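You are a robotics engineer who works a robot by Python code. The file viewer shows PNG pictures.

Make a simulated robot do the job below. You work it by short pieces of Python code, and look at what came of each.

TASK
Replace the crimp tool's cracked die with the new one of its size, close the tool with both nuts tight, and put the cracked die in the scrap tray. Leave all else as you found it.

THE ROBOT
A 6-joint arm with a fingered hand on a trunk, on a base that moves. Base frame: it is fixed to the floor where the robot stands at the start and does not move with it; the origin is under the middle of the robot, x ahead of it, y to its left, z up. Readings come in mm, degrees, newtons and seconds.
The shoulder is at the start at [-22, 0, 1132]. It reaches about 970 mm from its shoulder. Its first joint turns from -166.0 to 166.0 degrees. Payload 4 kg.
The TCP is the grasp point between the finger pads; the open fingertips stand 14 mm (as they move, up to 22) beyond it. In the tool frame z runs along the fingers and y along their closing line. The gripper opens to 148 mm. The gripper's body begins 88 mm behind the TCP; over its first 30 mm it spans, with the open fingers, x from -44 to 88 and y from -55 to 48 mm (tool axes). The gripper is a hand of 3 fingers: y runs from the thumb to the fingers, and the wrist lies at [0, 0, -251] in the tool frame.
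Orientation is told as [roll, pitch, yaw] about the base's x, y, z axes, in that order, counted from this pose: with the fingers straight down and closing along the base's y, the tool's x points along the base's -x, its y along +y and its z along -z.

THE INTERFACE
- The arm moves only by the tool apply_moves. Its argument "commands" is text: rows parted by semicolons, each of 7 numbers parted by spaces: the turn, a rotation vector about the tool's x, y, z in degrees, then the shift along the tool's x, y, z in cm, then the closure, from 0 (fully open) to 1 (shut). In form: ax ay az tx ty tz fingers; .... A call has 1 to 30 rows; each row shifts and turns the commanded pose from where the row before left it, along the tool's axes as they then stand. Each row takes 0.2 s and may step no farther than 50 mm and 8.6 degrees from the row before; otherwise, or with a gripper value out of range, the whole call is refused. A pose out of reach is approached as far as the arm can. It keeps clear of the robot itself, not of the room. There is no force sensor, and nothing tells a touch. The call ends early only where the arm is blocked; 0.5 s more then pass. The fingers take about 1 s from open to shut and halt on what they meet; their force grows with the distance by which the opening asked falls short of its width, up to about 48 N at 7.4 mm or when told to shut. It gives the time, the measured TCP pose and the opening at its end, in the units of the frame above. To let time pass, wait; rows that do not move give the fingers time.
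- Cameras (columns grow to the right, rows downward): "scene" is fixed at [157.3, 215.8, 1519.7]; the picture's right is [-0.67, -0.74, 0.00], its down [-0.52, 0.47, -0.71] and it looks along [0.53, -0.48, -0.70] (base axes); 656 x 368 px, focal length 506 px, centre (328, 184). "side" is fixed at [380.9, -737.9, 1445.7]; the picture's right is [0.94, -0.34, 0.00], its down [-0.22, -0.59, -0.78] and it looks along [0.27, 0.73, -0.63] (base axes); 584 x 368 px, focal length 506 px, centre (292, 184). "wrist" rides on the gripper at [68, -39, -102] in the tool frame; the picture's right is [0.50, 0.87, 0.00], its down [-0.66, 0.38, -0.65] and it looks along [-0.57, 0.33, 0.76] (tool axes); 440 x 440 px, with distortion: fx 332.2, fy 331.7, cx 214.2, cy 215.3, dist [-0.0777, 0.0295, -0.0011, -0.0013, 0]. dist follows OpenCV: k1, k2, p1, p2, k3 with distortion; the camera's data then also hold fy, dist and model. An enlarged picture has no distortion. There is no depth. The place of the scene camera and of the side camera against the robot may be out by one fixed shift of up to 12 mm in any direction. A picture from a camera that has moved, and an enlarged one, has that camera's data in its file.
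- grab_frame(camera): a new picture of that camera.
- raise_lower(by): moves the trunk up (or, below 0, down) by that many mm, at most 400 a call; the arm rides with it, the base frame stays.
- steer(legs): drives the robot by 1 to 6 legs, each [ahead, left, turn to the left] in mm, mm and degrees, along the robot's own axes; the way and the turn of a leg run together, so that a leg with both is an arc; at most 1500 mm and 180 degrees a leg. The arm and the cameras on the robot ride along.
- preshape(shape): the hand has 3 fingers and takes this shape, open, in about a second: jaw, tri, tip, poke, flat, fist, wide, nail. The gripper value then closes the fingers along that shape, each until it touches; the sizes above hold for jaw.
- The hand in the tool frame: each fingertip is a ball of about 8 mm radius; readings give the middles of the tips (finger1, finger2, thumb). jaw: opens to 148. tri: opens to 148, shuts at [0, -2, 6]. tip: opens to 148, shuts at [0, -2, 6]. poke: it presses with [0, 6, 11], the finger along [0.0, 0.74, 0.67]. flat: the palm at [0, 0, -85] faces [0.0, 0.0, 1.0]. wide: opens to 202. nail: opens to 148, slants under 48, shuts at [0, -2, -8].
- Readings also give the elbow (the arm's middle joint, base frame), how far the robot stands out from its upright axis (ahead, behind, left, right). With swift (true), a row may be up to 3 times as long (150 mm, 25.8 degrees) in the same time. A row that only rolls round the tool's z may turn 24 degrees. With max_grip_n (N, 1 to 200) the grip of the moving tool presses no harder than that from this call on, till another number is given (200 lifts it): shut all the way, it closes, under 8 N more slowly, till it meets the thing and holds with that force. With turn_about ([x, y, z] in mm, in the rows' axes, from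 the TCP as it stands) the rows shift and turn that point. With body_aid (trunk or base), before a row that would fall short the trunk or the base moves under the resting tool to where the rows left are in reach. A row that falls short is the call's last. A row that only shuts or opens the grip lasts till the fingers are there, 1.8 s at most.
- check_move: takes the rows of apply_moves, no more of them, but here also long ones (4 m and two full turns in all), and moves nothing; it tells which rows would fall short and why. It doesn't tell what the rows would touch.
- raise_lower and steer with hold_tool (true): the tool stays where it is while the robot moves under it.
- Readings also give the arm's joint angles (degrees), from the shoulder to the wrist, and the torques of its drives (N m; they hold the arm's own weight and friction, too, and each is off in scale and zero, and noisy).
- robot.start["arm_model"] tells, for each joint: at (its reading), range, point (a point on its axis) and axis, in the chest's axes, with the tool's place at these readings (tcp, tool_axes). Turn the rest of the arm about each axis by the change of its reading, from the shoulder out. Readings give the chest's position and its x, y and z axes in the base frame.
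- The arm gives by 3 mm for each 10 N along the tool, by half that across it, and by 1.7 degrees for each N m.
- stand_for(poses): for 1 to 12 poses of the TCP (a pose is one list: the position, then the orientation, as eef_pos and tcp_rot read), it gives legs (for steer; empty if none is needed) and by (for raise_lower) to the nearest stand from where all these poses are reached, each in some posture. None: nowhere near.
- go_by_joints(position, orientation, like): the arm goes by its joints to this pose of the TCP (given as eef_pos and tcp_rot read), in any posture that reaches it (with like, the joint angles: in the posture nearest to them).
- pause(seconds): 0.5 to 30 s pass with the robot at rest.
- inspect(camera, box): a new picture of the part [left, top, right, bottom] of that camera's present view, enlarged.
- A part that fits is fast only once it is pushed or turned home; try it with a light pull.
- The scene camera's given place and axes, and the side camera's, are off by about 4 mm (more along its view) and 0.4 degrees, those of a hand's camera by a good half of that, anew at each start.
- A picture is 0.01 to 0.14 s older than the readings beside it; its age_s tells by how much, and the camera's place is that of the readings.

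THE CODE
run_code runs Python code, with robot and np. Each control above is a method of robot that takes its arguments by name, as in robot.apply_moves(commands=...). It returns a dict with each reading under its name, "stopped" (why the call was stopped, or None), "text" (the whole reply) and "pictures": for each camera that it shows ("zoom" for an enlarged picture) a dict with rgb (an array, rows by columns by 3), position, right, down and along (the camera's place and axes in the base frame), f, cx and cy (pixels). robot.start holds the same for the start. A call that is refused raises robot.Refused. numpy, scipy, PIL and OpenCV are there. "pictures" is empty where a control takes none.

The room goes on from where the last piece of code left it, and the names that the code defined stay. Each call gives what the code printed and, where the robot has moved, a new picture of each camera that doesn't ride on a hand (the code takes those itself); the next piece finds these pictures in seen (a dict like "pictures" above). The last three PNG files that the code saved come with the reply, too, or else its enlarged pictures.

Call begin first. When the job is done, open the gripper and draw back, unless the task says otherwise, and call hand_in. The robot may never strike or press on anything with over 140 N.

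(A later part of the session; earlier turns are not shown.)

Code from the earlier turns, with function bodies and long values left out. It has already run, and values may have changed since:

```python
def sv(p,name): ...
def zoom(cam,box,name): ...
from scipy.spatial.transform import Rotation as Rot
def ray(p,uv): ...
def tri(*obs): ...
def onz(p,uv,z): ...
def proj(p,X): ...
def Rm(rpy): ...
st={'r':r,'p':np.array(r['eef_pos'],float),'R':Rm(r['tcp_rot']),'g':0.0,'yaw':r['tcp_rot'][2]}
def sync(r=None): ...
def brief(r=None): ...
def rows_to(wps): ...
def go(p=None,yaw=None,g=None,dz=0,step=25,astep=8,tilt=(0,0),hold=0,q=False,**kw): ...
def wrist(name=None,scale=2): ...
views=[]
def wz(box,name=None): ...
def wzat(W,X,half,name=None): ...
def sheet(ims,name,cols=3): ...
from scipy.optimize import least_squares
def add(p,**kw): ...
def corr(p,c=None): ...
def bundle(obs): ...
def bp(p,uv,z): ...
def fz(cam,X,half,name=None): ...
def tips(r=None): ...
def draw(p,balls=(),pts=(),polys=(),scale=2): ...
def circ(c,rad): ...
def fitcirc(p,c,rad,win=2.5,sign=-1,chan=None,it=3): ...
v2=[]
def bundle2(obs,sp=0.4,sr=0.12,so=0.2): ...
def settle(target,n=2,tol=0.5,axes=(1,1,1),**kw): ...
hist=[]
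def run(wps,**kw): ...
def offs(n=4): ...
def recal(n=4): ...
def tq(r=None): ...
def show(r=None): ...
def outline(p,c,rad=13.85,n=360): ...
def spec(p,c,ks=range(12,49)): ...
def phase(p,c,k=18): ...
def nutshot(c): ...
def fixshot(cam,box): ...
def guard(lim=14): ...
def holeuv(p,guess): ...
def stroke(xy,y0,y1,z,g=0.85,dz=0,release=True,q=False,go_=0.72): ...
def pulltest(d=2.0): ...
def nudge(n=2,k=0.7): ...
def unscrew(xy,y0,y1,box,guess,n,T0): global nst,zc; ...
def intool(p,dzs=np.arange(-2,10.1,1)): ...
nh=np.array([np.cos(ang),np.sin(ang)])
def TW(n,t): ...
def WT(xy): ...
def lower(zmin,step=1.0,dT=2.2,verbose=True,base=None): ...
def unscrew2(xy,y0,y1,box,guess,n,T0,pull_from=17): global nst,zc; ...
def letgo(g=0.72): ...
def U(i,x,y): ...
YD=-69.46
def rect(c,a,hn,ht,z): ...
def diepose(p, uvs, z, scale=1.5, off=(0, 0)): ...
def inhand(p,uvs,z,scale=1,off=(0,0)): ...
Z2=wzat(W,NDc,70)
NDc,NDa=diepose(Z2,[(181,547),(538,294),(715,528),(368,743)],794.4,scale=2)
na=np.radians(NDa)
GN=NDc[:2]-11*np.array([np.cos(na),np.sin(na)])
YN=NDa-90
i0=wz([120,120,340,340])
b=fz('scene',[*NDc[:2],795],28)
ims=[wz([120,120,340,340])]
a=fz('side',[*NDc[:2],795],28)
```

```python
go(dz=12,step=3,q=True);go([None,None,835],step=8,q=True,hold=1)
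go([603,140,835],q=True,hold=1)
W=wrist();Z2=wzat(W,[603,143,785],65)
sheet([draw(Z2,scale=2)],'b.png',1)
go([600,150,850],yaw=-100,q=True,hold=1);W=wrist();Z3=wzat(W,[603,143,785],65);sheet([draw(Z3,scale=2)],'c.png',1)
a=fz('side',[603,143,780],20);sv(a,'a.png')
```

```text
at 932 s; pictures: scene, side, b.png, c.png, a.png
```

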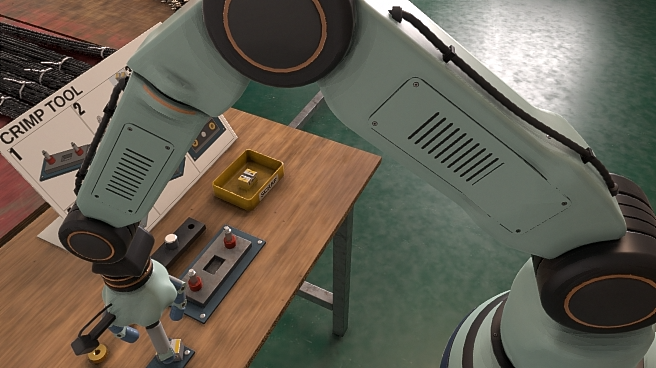

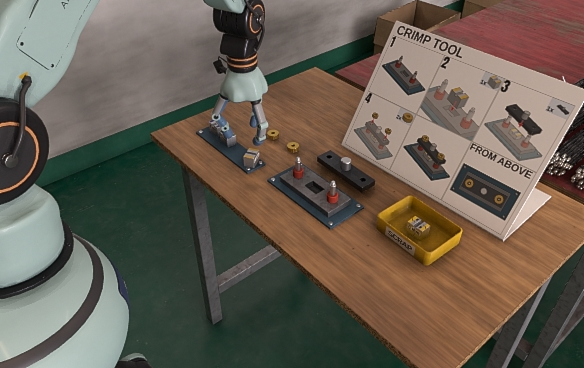

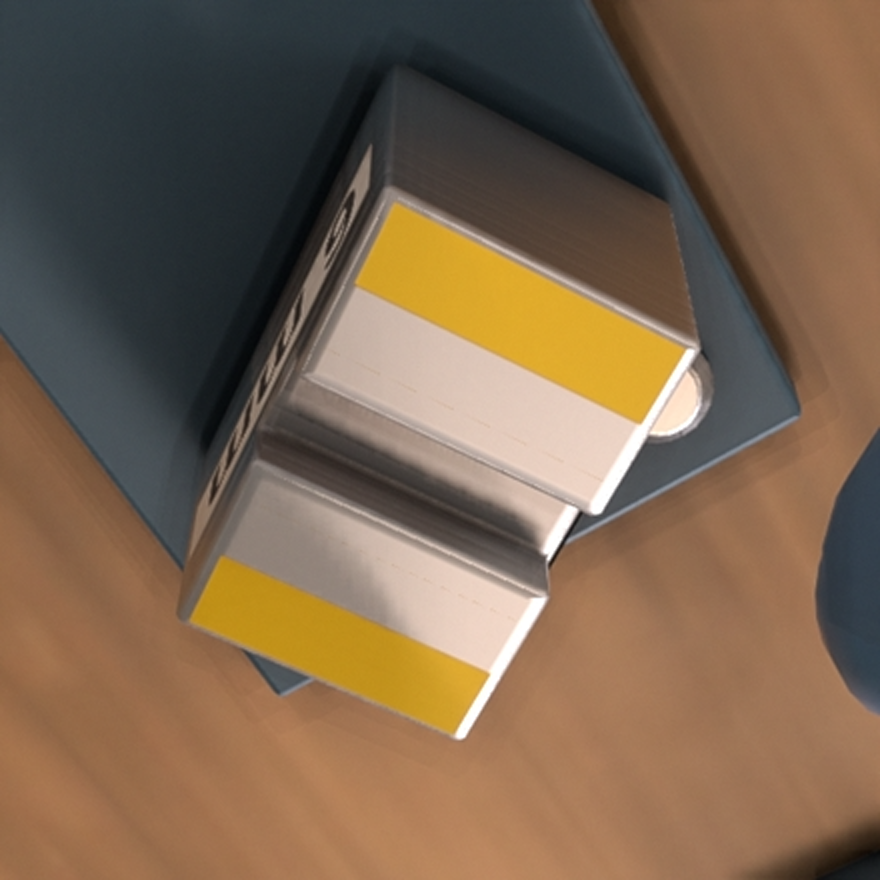

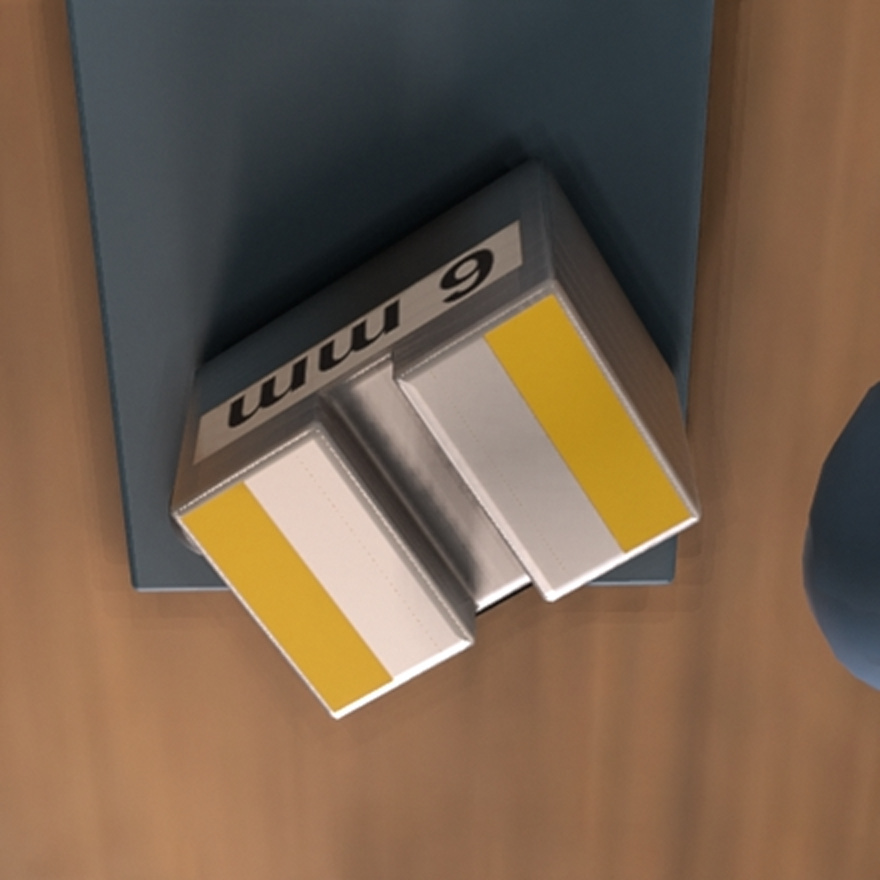

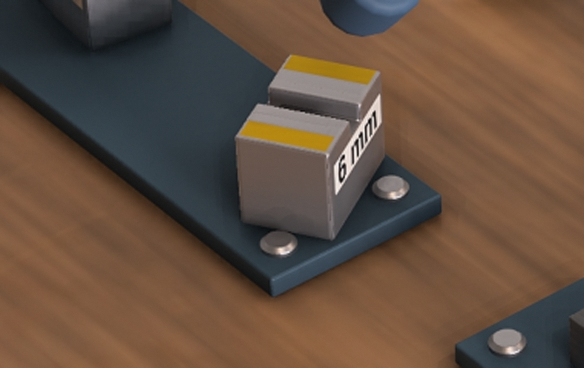

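```python
c1,a1=diepose(Z2,[(178,618),(388,187),(700,347),(461,741)],794.2,scale=2)
c2,a2=diepose(Z3,[(172,513),(553,283),(701,517),(336,720)],794.2,scale=2)
print(c1,a1,c2,a2);NDc=(c1+c2)/2;NDa=(a1+a2)/2
from scipy.spatial.transform import Slerp
def Rt(yaw,phi): return Rm([0,0,yaw])@Rot.from_euler('x',phi,degrees=True).as_matrix()
QP=np.array([0,14.5,5.])
def goQ(Qw=None,yaw=None,phi=None,g=None,d=(0,0,0),step=15,astep=4,hold=0,**kw):
    # move the pinch point QP of the tool to Qw, with the hand leaning by phi
    Q0=st['p']+st['R']@QP
    Qw=(Q0 if Qw is None else np.array(Qw,float))+np.array(d,float)
    Y=st['yaw'] if yaw is None else yaw;ph=st.get('phi',0) if phi is None else phi;G=st['g'] if g is None else g
    R1=Rt(Y,ph);dang=np.degrees(Rot.from_matrix(st['R'].T@R1).magnitude())
    n=int(max(1,np.ceil(np.linalg.norm(Qw-Q0)/step),np.ceil(dang/astep)))
    sl=Slerp([0,1],Rot.from_matrix([st['R'],R1]));wps=[]
    for i in range(1,n+1):
        s=i/n;R=sl(s).as_matrix();wps.append((Q0+(Qw-Q0)*s-R@QP,R,G,st['yaw']+(Y-st['yaw'])*s))
    wps+=[wps[-1]]*hold;st['phi']=ph
    return run(wps,**kw)
def Qm(r=None):
    r=r or st['r'];return np.array(r['eef_pos'])+Rm(r['tcp_rot'])@QP
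def showQ():
    r=st['r'];print('Qcmd',np.round(st['p']+st['R']@QP,1),'Q',np.round(Qm(),1),r['tcp_rot'],'w',r['width'],r['fingertips'],'T',[r['joint torques'][i] for i in(1,3,5,6)])
na=np.radians(NDa);nd=np.array([np.cos(na),np.sin(na),0]);YN=NDa-90
QG=np.array([*NDc[:2],794.2-7.5])+0.5*nd
goQ(QG+[0,0,50],yaw=YN,phi=15,g=0.62,hold=2);hist.clear()
goQ(QG+[0,0,38],hold=1);goQ(QG+[0,0,30],hold=1);goQ(QG+[0,0,23],hold=1);recal(3)
goQ(QG+[0,0,10],yaw=YN,step=4);goQ(QG,step=3,hold=1);showQ()
i0=wz([120,120,340,340]);ims=[draw(i0,polys=[rect(NDc,NDa,12,18,NDc[2])],scale=1)]
for g in(0.68,0.72,0.765):
    goQ(g=g,hold=4);showQ();ims.append(wz([120,120,340,340]))
for i in range(2):
    goQ(d=(0,0,3),step=1.5,hold=1);showQ();ims.append(wz([120,120,340,340]))
sheet(ims,'b.png',3)
a=fz('side',[*NDc[:2],795],28);b=fz('scene',[*NDc[:2],795],28);sheet([a,b],'a.png',2)
```

```text
size 35.280068451162 23.478194820965044
size 35.30287449730272 23.202729131097453
[605.828 143.834 794.2  ] -37.62909816615486 [606.541 143.163 794.2  ] -37.28183271321109
recal [-0.357 -0.892  1.784] [ 0.08  -0.061  0.255]
Qcmd [606.6 143.2 786.7] Q [608.  143.  785.8] [-15.0, 0.1, -127.8] w 57.3 [[31.8, 19.2, 5.8], [-32.0, 18.5, 6.3], [-0.1, -36.8, 5.8]] T [-20.76, -4.8, 0.16, 0.1]
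Qcmd [606.6 143.2 786.7] Q [608.1 143.  785.9] [-14.9, 0.1, -127.8] w 46.4 [[27.1, 16.1, 6.4], [-28.6, 16.1, 5.7], [0.4, -31.7, 6.0]] T [-20.93, -4.75, 0.28, 0.13]
Qcmd [606.6 143.2 786.7] Q [608.1 143.  785.8] [-14.9, 0.1, -127.8] w 41.7 [[26.0, 15.6, 6.2], [-24.9, 15.4, 6.2], [0.5, -28.7, 5.7]] T [-21.06, -5.13, 0.29, 0.19]
Qcmd [606.6 143.2 786.7] Q [608.  143.2 786.3] [-14.9, 0.1, -127.8] w 35.3 [[24.1, 16.1, 6.9], [-23.8, 15.8, 6.3], [0.0, -26.7, 5.6]] T [-19.95, -4.16, 0.34, 0.2]
Qcmd [606.6 143.2 789.7] Q [606.1 144.  788. ] [-15.0, 0.1, -127.8] w 35.8 [[24.2, 12.6, 6.2], [-23.7, 12.7, 6.2], [0.0, -26.7, 5.6]] T [-21.64, -4.71, 0.27, 0.18]
Qcmd [606.6 143.2 792.7] Q [607.6 142.9 791. ] [-15.0, 0.1, -127.8] w 35.6 [[24.2, 12.6, 6.2], [-23.6, 12.4, 5.9], [0.0, -26.7, 5.6]] T [-21.58, -4.86, 0.3, 0.06]
at 945 s; pictures: scene, side, b.png, a.png
```

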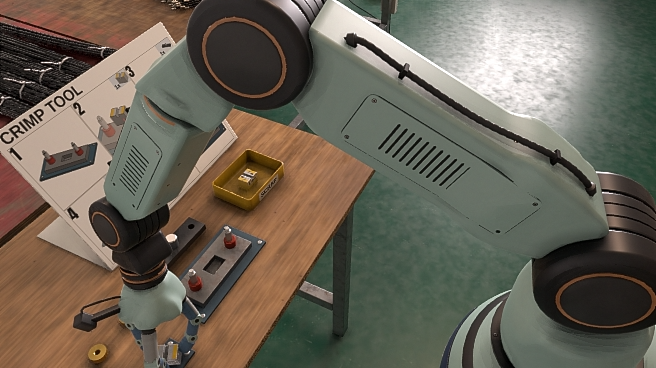

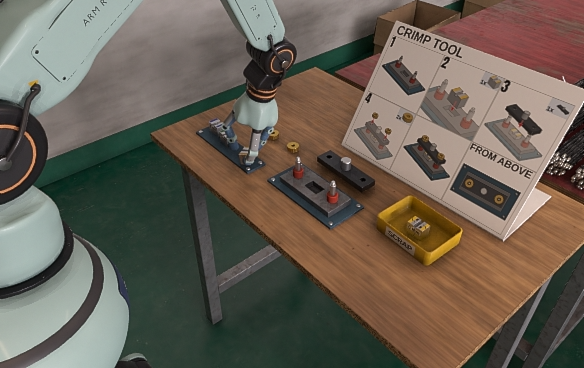

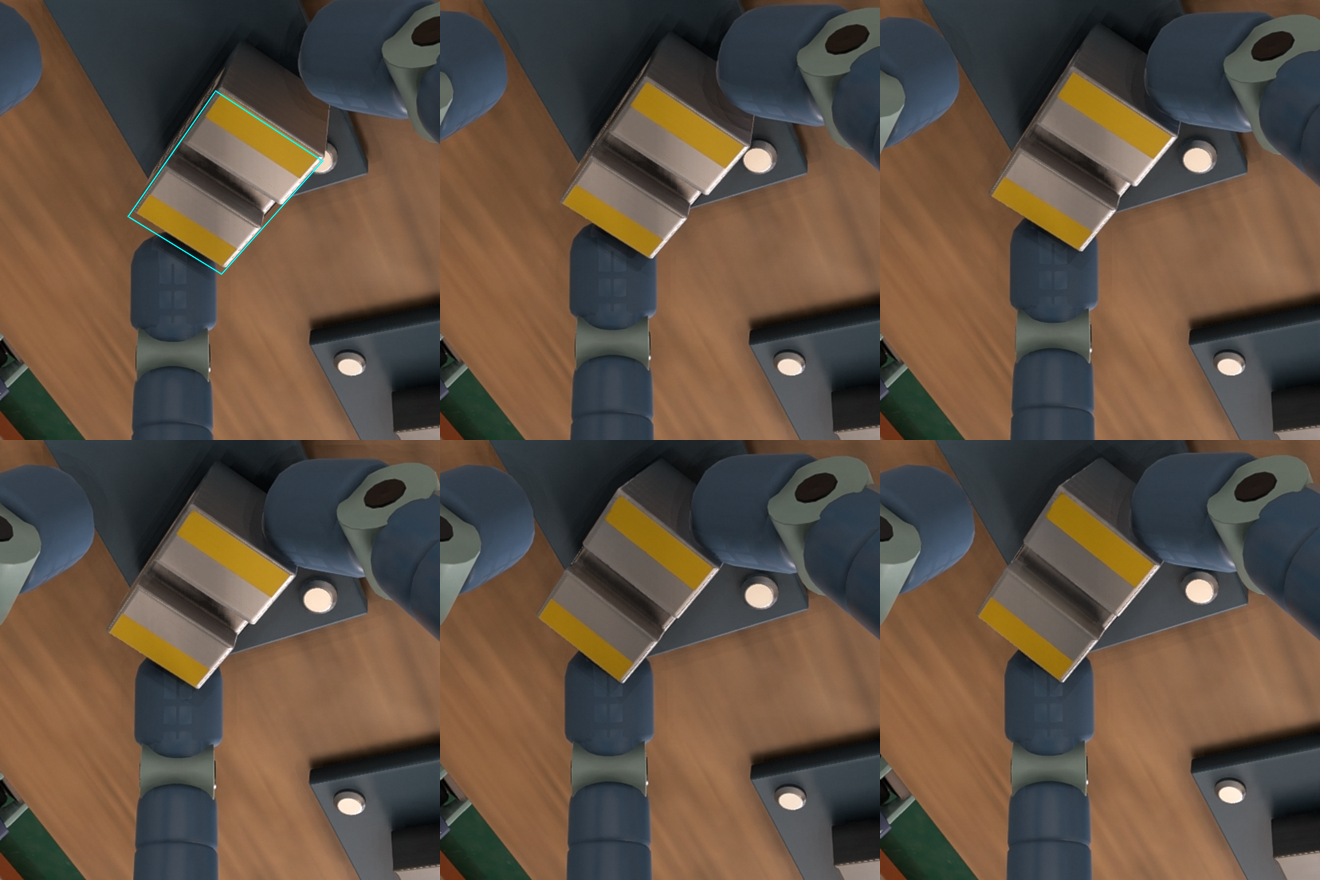

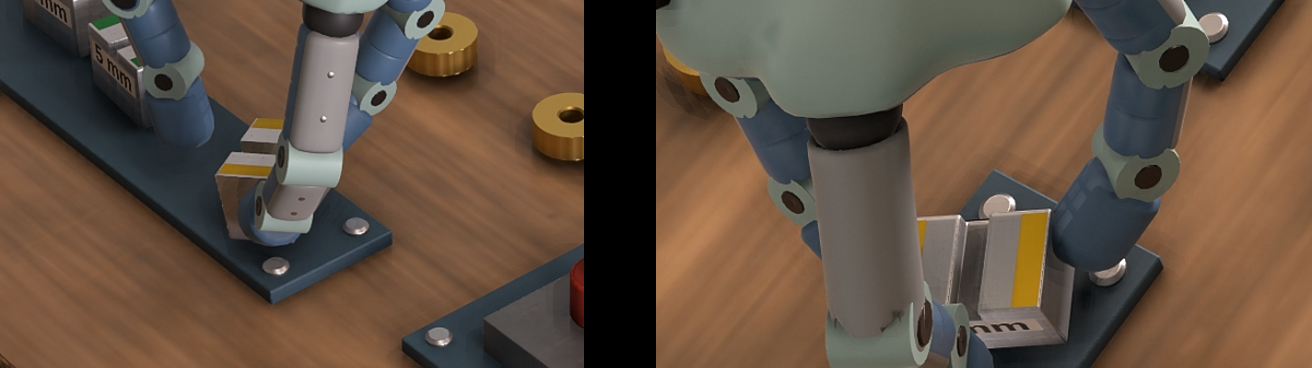

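```python
ims=[]
for i in range(2):
    goQ(d=(0,0,3),step=1.5,hold=1);showQ();ims.append(wz([120,120,340,340]))
robot.pause(seconds=3)
Zh=wz([150,110,310,270]);sheet([draw(Zh)],'c.png',1);ims.append(wz([120,120,340,340]))
sheet(ims,'b.png',3)
a=fz('side',[*NDc[:2],795],22);b=fz('scene',[*NDc[:2],795],28);sheet([a,b],'a.png',2)
```

```text
Qcmd [606.6 143.2 795.7] Q [607.2 143.3 792.6] [-15.0, 0.1, -127.8] w 35.5 [[22.8, 12.4, 6.6], [-24.6, 13.2, 5.9], [0.0, -26.7, 5.6]] T [-21.24, -4.84, 0.26, 0.14]
Qcmd [606.6 143.2 798.7] Q [607.4 143.3 796.8] [-15.0, 0.1, -127.8] w 35.5 [[22.8, 12.4, 6.6], [-23.1, 13.8, 5.6], [0.0, -26.7, 5.6]] T [-21.21, -4.72, 0.32, 0.12]
at 950 s; pictures: scene, side, c.png, b.png, a.png
```

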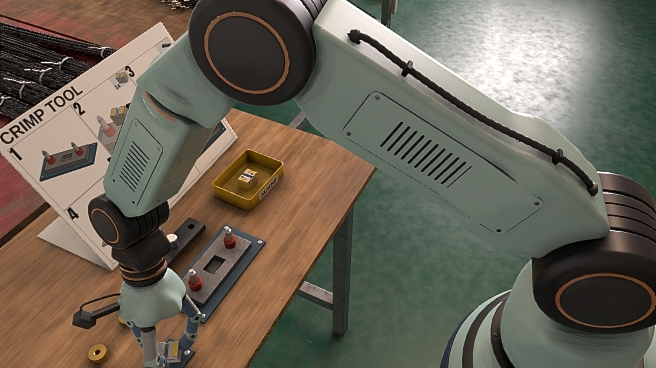

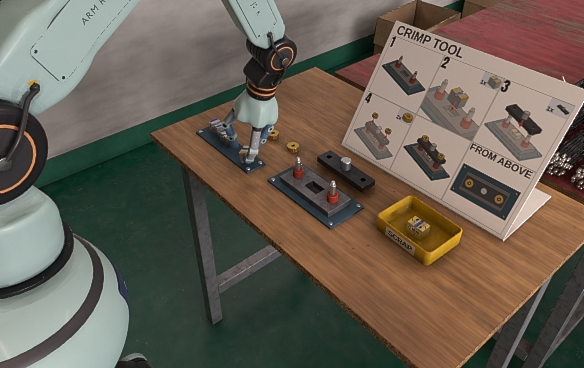

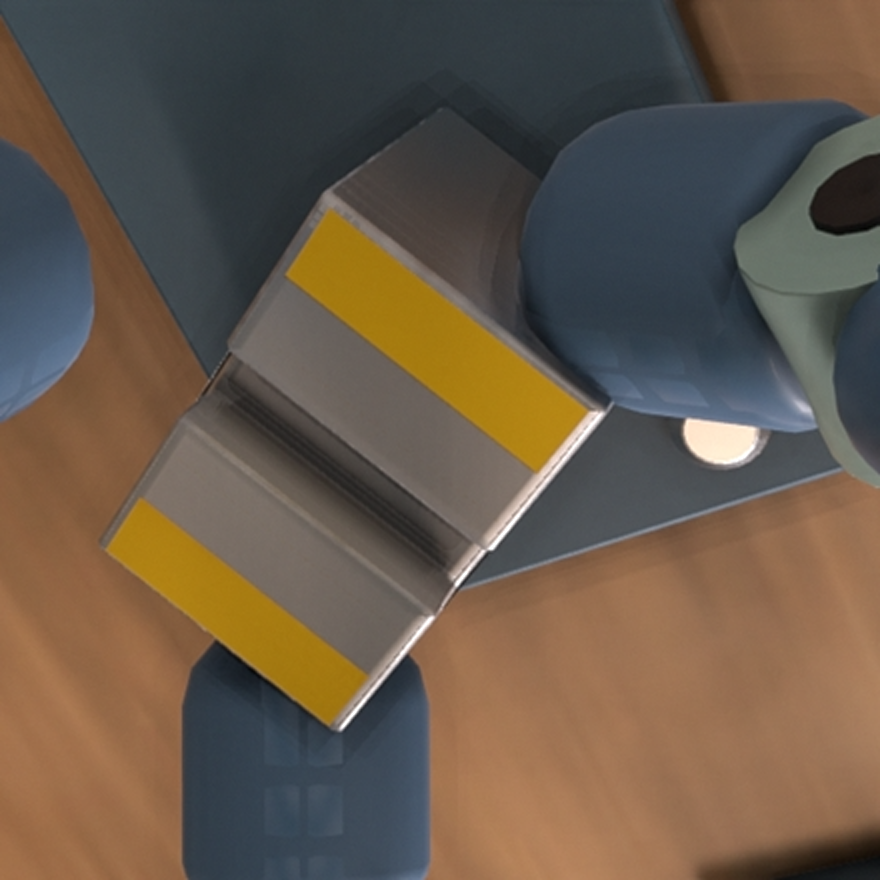

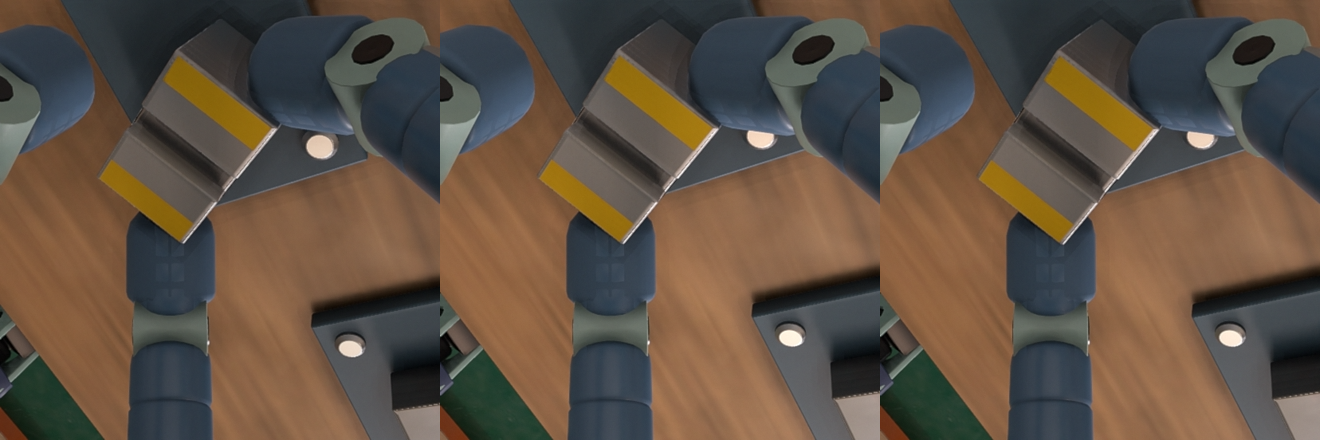

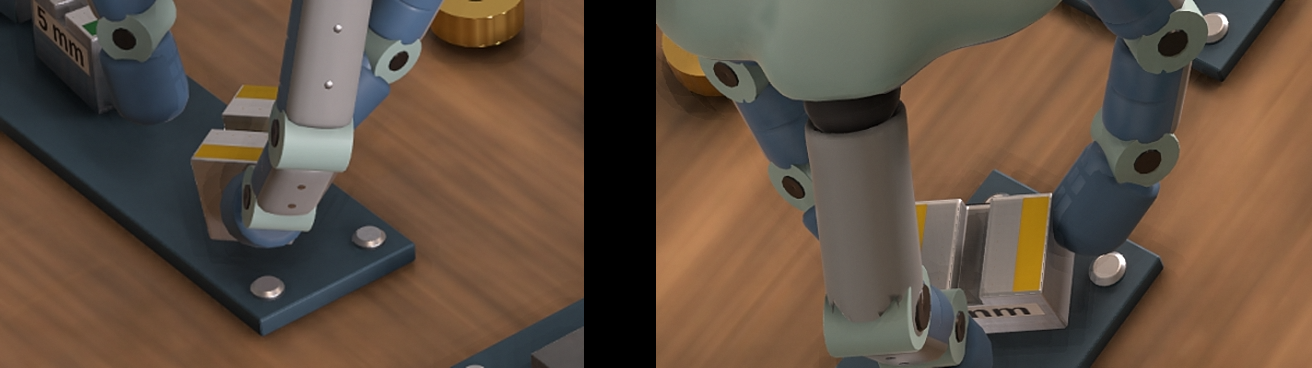

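```python
DM={'a':(-11.7,-17.7,0),'b':(-11.7,17.7,0),'c':(11.7,17.7,0),'d':(11.7,-17.7,0),'A':(-11.7,-17.7,-27.4),'B':(-11.7,17.7,-27.4),'C':(11.7,17.7,-27.4),'D':(11.7,-17.7,-27.4)}
def pnp(p,uvs,c0,a0,scale=2,off=(0,0)):
    q=corr(p)
    def pose(x): return x[:3],Rot.from_euler('z',x[5],degrees=True).as_matrix()@Rot.from_euler('xy',x[3:5],degrees=True).as_matrix()
    def f(x):
        c,R=pose(x);return np.concatenate([proj(q,c+R@np.array(DM[k]))-((np.array(uv)-off+.5)/scale-.5) for k,uv in uvs.items()])
    s=least_squares(f,[*c0,0,0,a0]);c,R=pose(s.x)
    print('top',c,'tilt about n,t',s.x[3:5],'yaw',s.x[5],'res px',np.abs(s.fun).max())
    Rr=Rm(p['rot']);ct=(c-p['tcp'])@Rr;print('  in tool',ct,'bottom centre',c+R@[0,0,-27.7])
    return c,R,ct,Rr.T@R
dc,dR,dct,dRt=pnp(Zh,{'a':(99,545),'b':(327,190),'c':(612,404),'d':(340,733),'B':(443,107)},[603,146,804],NDa)
def box(c,R): 
    V={k:c+R@np.array(v) for k,v in DM.items()};return [[V[k] for k in s] for s in('abcd','ABCD','abBA','cdDC')]
sheet([draw(Zh,polys=box(dc,dR))],'c.png',1)
print('pinch in die frame',[(t-dc)@dR for t in tips()[:2]])
```

```text
top [600.571 149.272 802.724] tilt about n,t [-1.64 -8.19] yaw -38.02191605917968 res px 2.079771305966858
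  in tool [0.556 4.272 1.627] bottom centre [603.19  146.218 775.317]
pinch in die frame [array([ 5.433, 22.493, -7.08 ]), array([  7.279, -23.39 ,  -8.13 ])]
at 950 s; pictures: c.png
```

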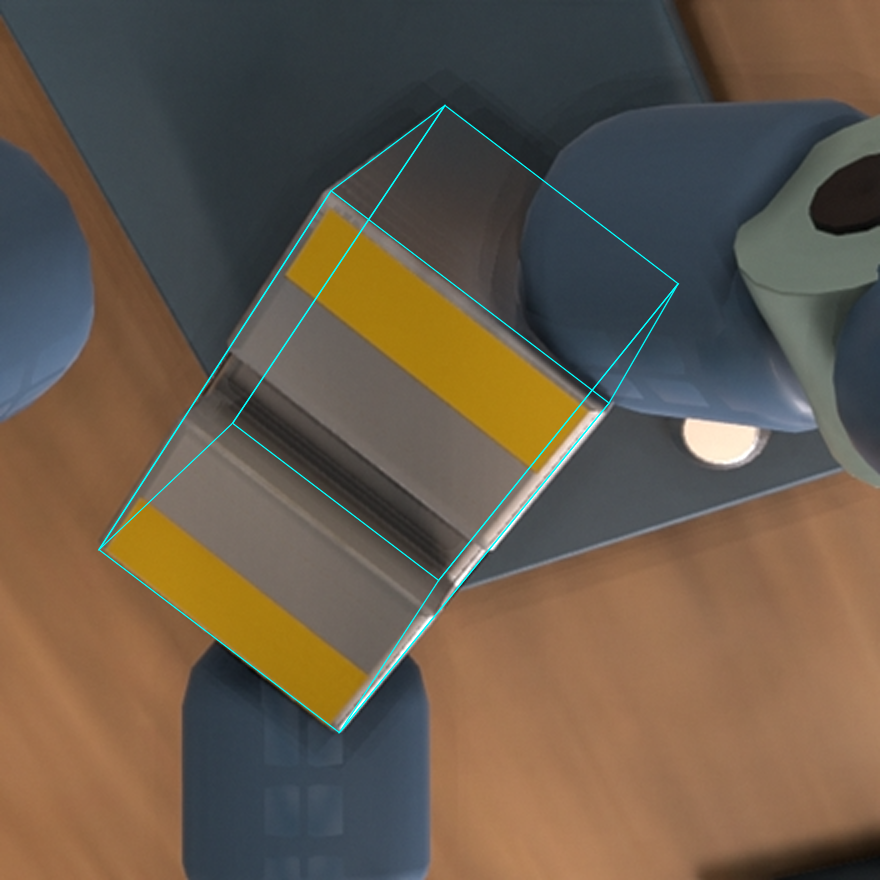

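```python
def predicted(p):
    Rr=Rm(p['rot']);return p['tcp']+Rr@dct,Rr@dRt
goQ(phi=23,astep=2,hold=1,d=(0,0,2));showQ()
robot.pause(seconds=2)
Zh2=wz([150,110,310,270]);sheet([draw(Zh2,polys=box(*predicted(Zh2)))],'c.png',1)
a=fz('side',[*NDc[:2],795],22);b=fz('scene',[*NDc[:2],795],28);sheet([a,b],'a.png',2)
print(robot.check_move(commands='; '.join(rows_to([(np.array([*TW(6,0),850])-Rt(YD,23)@QP,Rt(YD,23),st['g'],YD),(np.array([*TW(6,0),788])-Rt(YD,23)@QP,Rt(YD,23),st['g'],YD)])))['text'])
```

```text
Qcmd [606.6 143.2 800.7] Q [606.9 143.8 798.7] [-23.1, 0.2, -127.9] w 35.1 [[22.8, 12.4, 6.6], [-23.1, 13.8, 5.6], [0.0, -26.7, 5.6]] T [-21.35, -5.15, 0.56, 0.07]
every row is in reach
fingertips at the last pose, as now bent (base frame): [[696.0, 23.0, 786.0], [712.0, -20.0, 786.0], [671.0, -11.0, 801.0]]
at 954 s; pictures: scene, side, c.png, a.png
```

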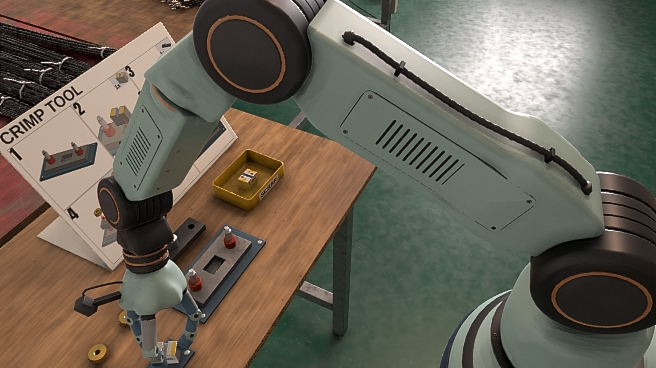

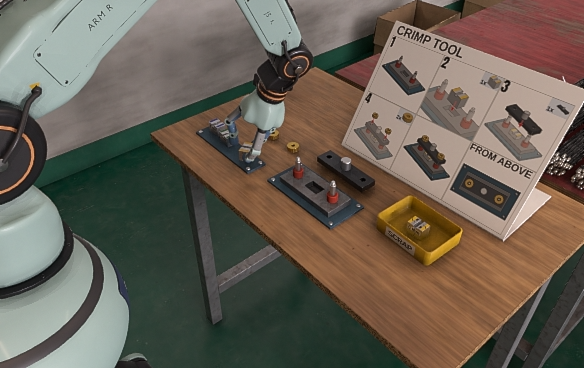

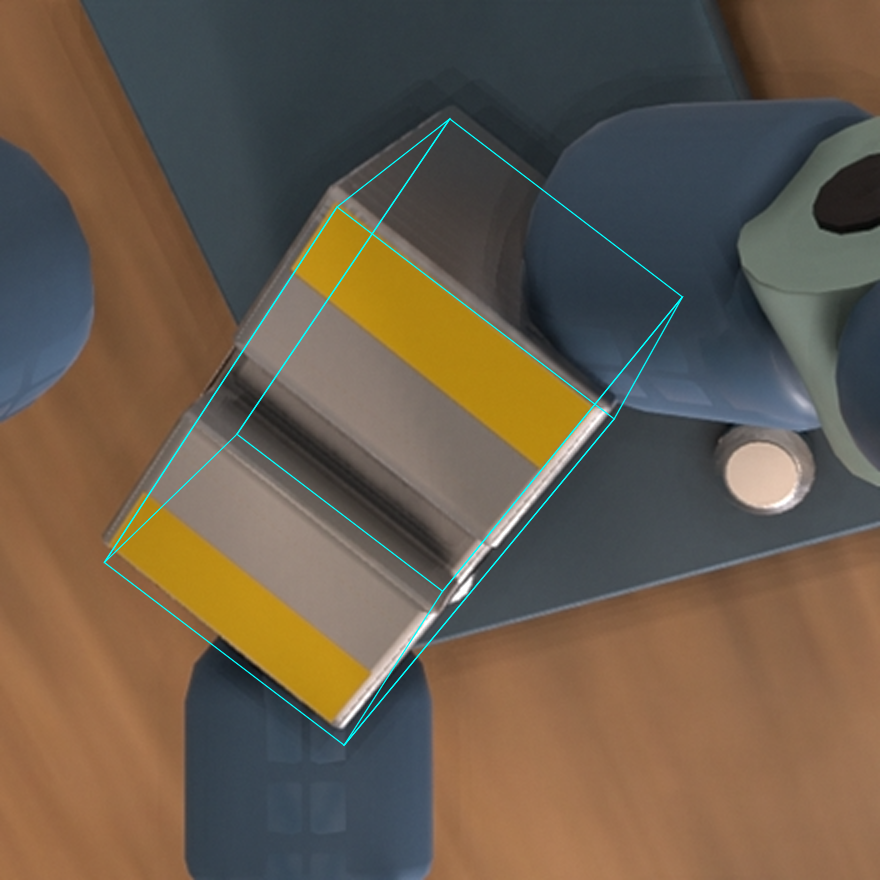

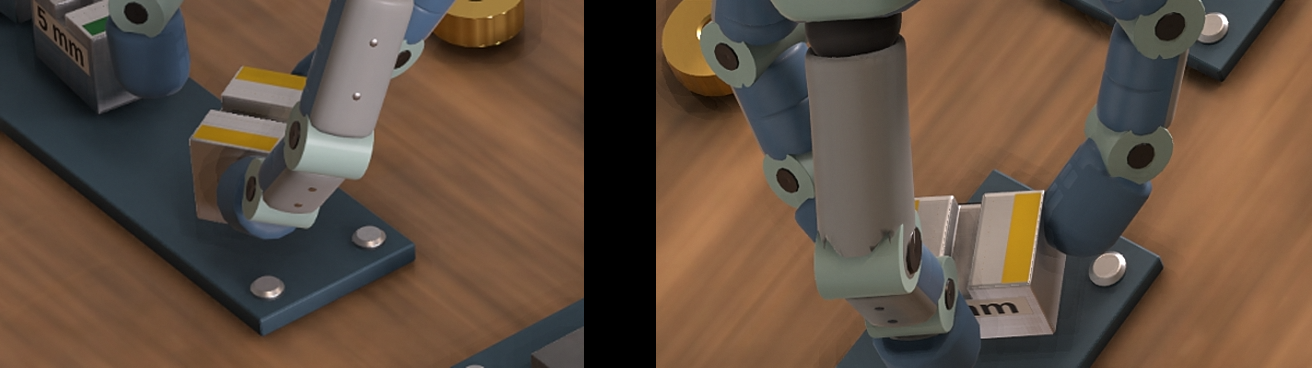

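```python
allp=[x['W'] for x in views+v2]
cp=np.array([(p['position']-p['tcp'])@Rm(p['rot']) for p in allp]);print(cp.mean(0),cp.std(0))
ca=np.array([np.array([p['right'],p['down'],p['along']])@Rm(p['rot']) for p in allp]);print(ca.mean(0),ca.std(0))
goQ(d=(0,0,50),step=3,hold=1);showQ()
goQ([*TW(-30,100),850],yaw=-100,step=4,astep=2);
goQ([*TW(6,0),850],yaw=YD,step=4,astep=2,hold=2);showQ()
Zh3=wz([150,110,310,270]);sheet([draw(Zh3,polys=box(*predicted(Zh3)))],'c.png',1)
a=fz('side',[700,0,820],40);b=fz('scene',[700,0,820],45);sheet([a,b],'a.png',2)
```

```text
[  67.803  -39.235 -102.54 ] [0.677 0.597 0.97 ]
[[ 0.5    0.866  0.   ]
 [-0.656  0.378 -0.653]
 [-0.566  0.327  0.757]] [[0.001 0.001 0.001]
 [0.001 0.001 0.001]
 [0.001 0.001 0.001]]
Qcmd [606.6 143.2 850.7] Q [608.2 142.3 848.2] [-23.0, 0.2, -127.9] w 35.1 [[22.8, 12.4, 6.6], [-23.1, 13.8, 5.6], [0.0, -26.7, 5.6]] T [-21.14, -5.28, 0.43, 0.09]
Qcmd [705.6   2.1 850. ] Q [707.1   2.5 847. ] [-23.1, 0.3, -69.8] w 35.2 [[22.8, 12.4, 6.6], [-23.1, 13.8, 5.6], [0.0, -26.7, 5.6]] T [-24.18, -6.32, 0.56, 0.14]
at 967 s; pictures: scene, side, c.png, a.png
```

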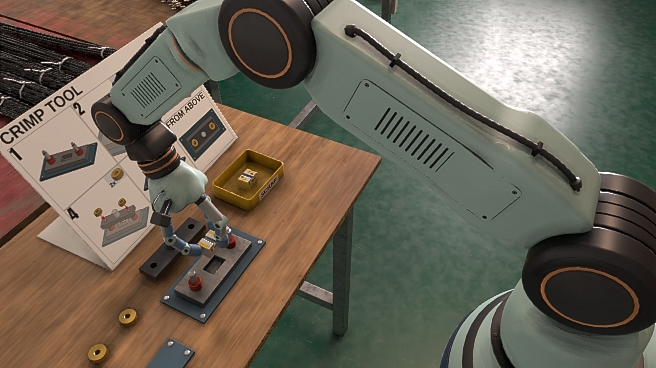

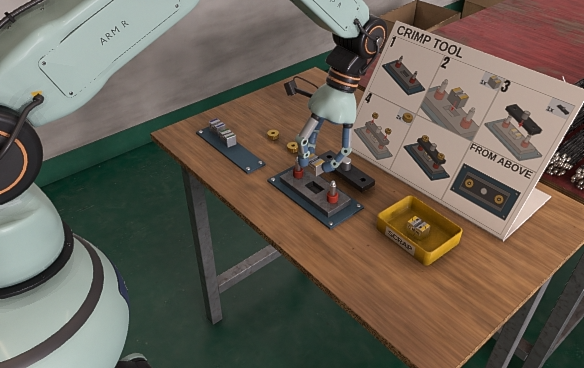

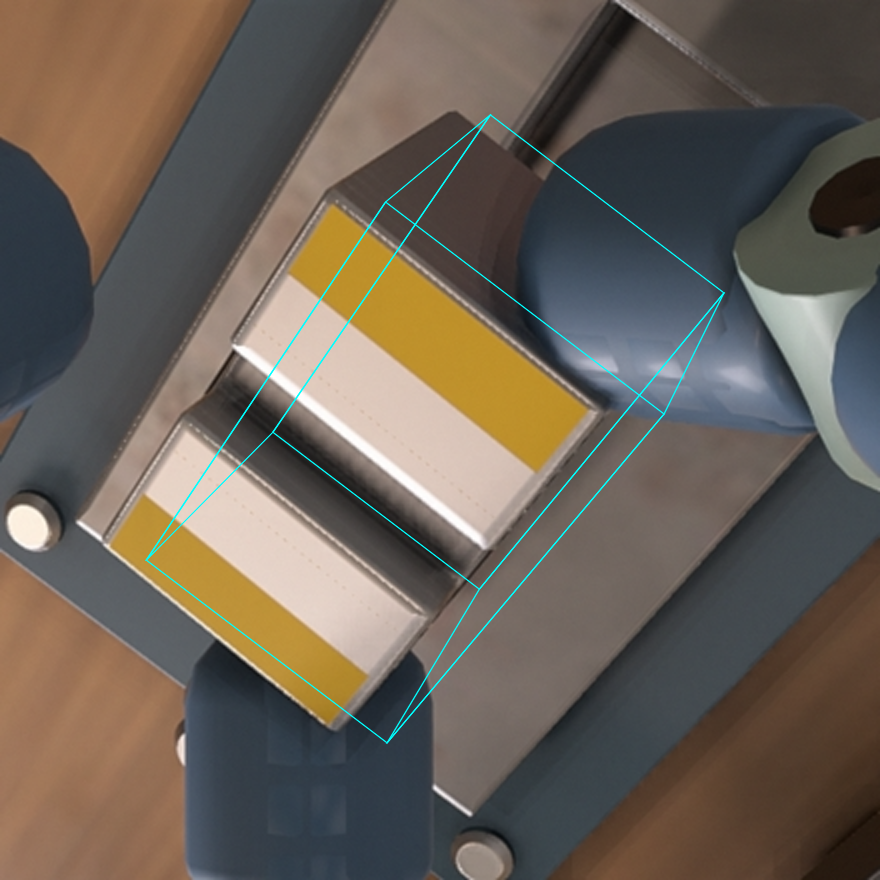

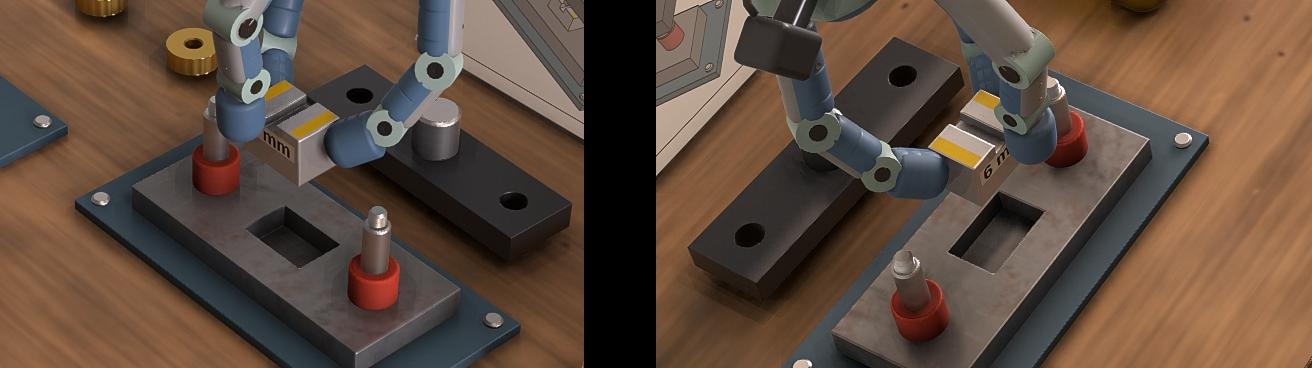

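```python
hist.clear()
for z in(846,843,840,837): goQ([*TW(6,0),z],step=3,hold=1)
recal(4)
goQ([*TW(6.5,0),822],yaw=YD,step=3,hold=1);showQ()
goQ([*TW(6.5,0),809],step=2,hold=1);showQ()
def look3():
    global Sa,Sb,Zw
    Sa=fz('side',[700,0,792],19);Sb=fz('scene',[700,0,792],22);Zw=wz([150,100,310,260])
    sheet([draw(Sa)],'a.png',1);sheet([draw(Sb)],'b.png',1);sheet([draw(Zw)],'c.png',1)
look3()
```

```text
recal [ 1.076 -0.658 -3.143] [ 0.246  0.198 -0.34 ]
Qcmd [706.1   2.3 822. ] Q [705.6   2.7 822.5] [-22.9, -0.2, -69.3] w 35.2 [[22.8, 12.4, 6.6], [-23.1, 13.8, 5.6], [0.0, -26.7, 5.6]] T [-24.08, -5.78, 0.51, 0.12]
Qcmd [706.1   2.3 809. ] Q [706.6   1.3 810.2] [-22.9, -0.2, -69.3] w 35.3 [[22.8, 12.4, 6.6], [-23.1, 13.8, 5.6], [0.0, -26.7, 5.6]] T [-23.49, -5.57, 0.56, 0.19]
at 972 s; pictures: scene, side, a.png, b.png, c.png
```

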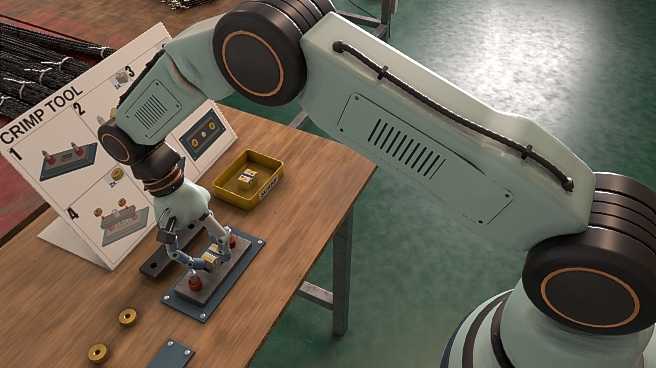

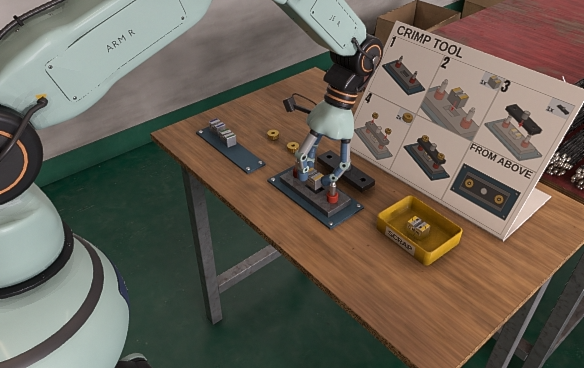

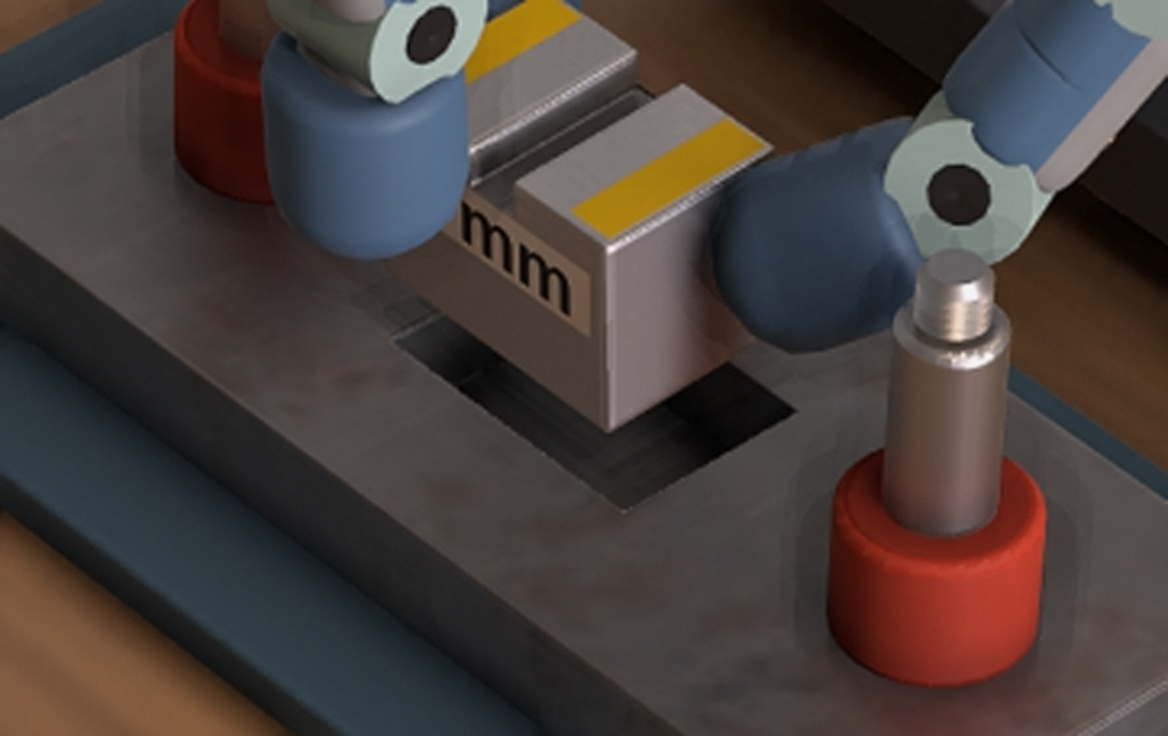

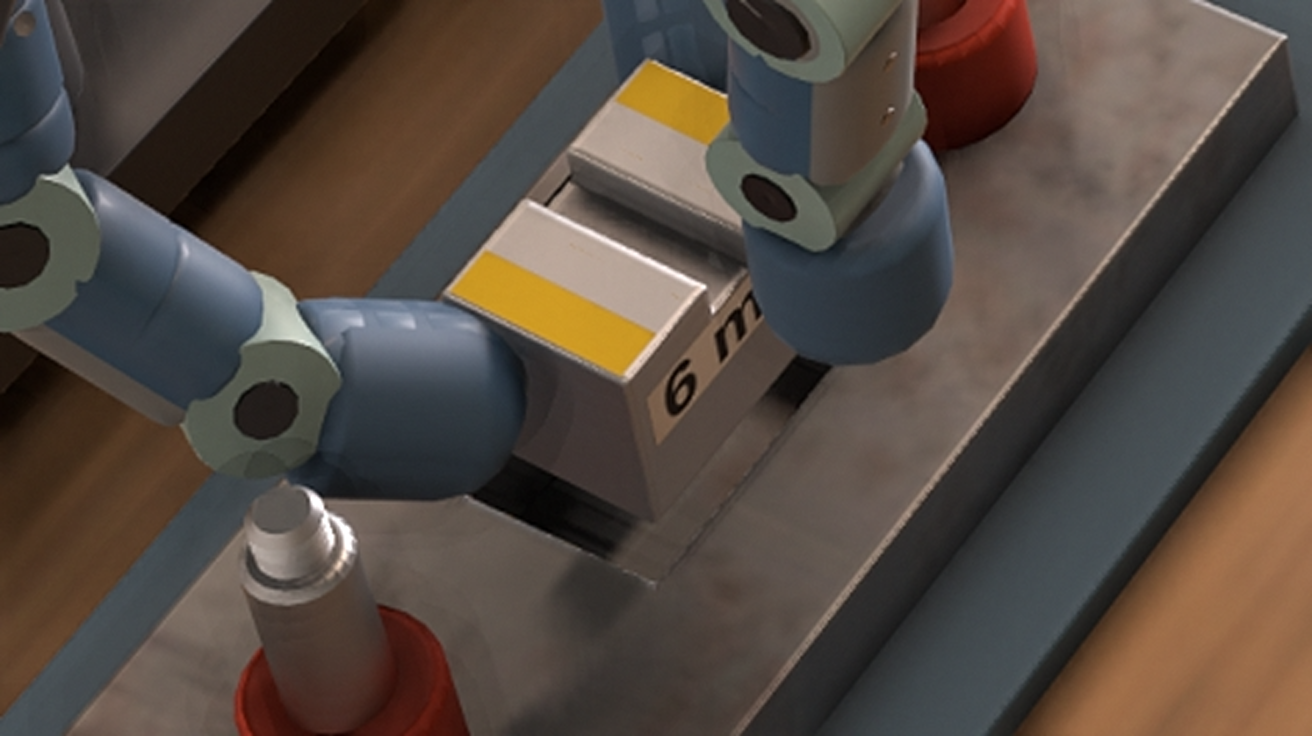

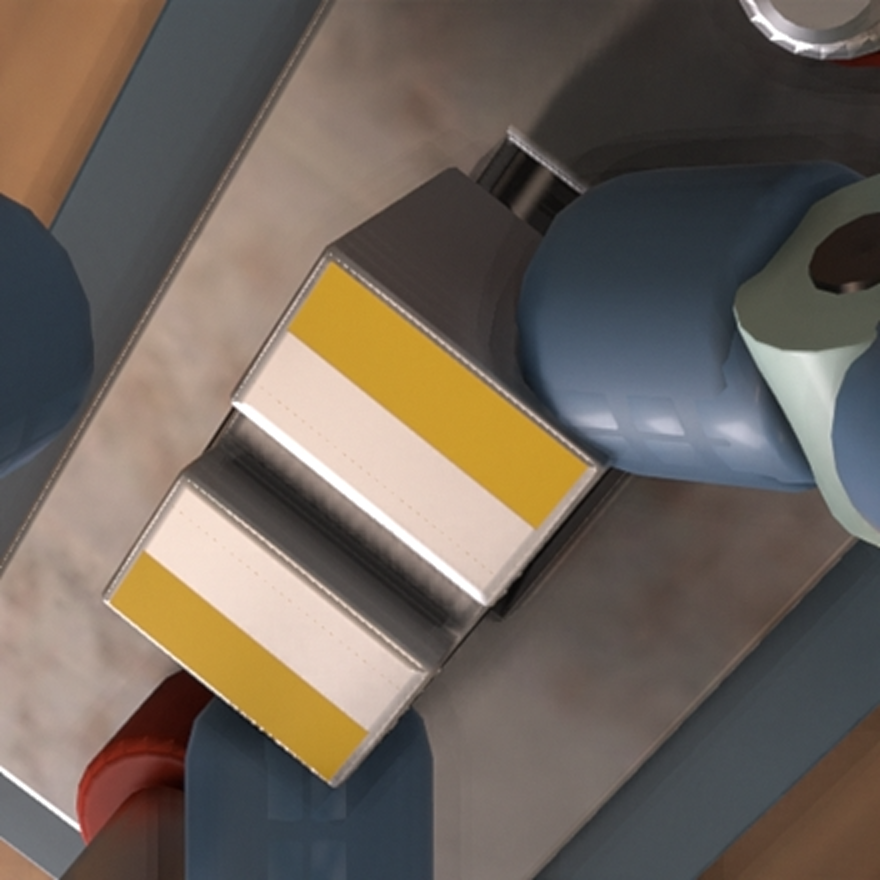

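```python
def T3(n,t,z): return np.array([*TW(n,t),z])
def joint(ob):
    # ob: list of (picture, {name:uv}); names a..D die corners, p* pocket corners, sL/sR stud tops
    def known(k,x):
        hn,ht,zs=x[6:9]
        return {'pa':T3(-hn,-ht,783),'pb':T3(-hn,ht,783),'pc':T3(hn,ht,783),'pd':T3(hn,-ht,783),'sL':T3(0,52,zs),'sR':T3(0,-52,zs)}[k]
    def pose(x): return T3(*x[:3]),Rot.from_euler('z',20.54+x[5],degrees=True).as_matrix()@Rot.from_euler('xy',x[3:5],degrees=True).as_matrix()
    def f(x):
        c,R=pose(x);res=[]
        for i,(p,u) in enumerate(ob):
            q=corr(p);sh=x[9+3*i:12+3*i]
            for k,uv in u.items():
                X=(c+R@np.array(DM[k]) if k in DM else known(k,x))+sh
                res+=list((proj(q,X)-((np.array(uv)+.5)/2-.5))/p['f']*np.linalg.norm(X-q['position'])/0.2)
            res+=list(sh/(1.0 if 'tcp' in p else 8))
        return np.r_[res,(x[6]-13)/.3,(x[7]-19)/.3,(x[8]-829)/1.5]
    s=least_squares(f,np.r_[0,0,812,0,0,0,13,19,829,np.zeros(3*len(ob))]);c,R=pose(s.x);b=c+R@[0,0,-27.7]
    print('top n,t,z',s.x[:3],'tilt n,t',s.x[3:5],'yaw err',s.x[5],'bottom',WT(b),b[2],'pocket',s.x[6:9],'rms',np.sqrt(np.mean(s.fun**2))*.2,'shifts',s.x[9:])
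    return s.x
x=joint([(Sa,{'pb':(393,343),'pa':(625,513),'pd':(798,411),'sR':(955,267),'a':(609,247),'d':(775,148),'A':(609,433)}),
 (Sb,{'pb':(655,586),'pc':(466,497),'sL':(281,510),'c':(442,296),'b':(625,383),'d':(651,58),'B':(653,521)}),
 (Zw,{'pb':(509,127),'pd':(500,620),'a':(103,601),'b':(329,248),'c':(608,463),'d':(335,788),'B':(455,166)})])
```

```text
top n,t,z [ -3.467   0.157 820.534] tilt n,t [-0.482 -2.618] yaw err -0.4699840251719891 bottom [-2.204 -0.087] 792.8637652360403 pocket [ 12.757  18.979 829.949] rms 0.28211925274831606 shifts [ 6.662 13.719 -4.983  7.265 -2.25  -8.27   1.359  0.541 -0.85 ]
at 972 s; pictures: none, as the robot has not moved
```

```python
goQ(yaw=YD+0.5,phi=25.5,d=(*(2.9*nh),0),astep=1.5,hold=1)
goQ(d=(0,0,-7.5),step=2,hold=2);showQ();look3()
```

```text
Qcmd [708.8   3.3 801.5] Q [708.3   3.1 801.2] [-25.5, -0.3, -68.8] w 35.2 [[22.8, 12.4, 6.6], [-22.0, 12.4, 5.9], [0.0, -26.7, 5.6]] T [-24.91, -5.28, 0.63, 0.17]
at 974 s; pictures: scene, side, a.png, b.png, c.png
```

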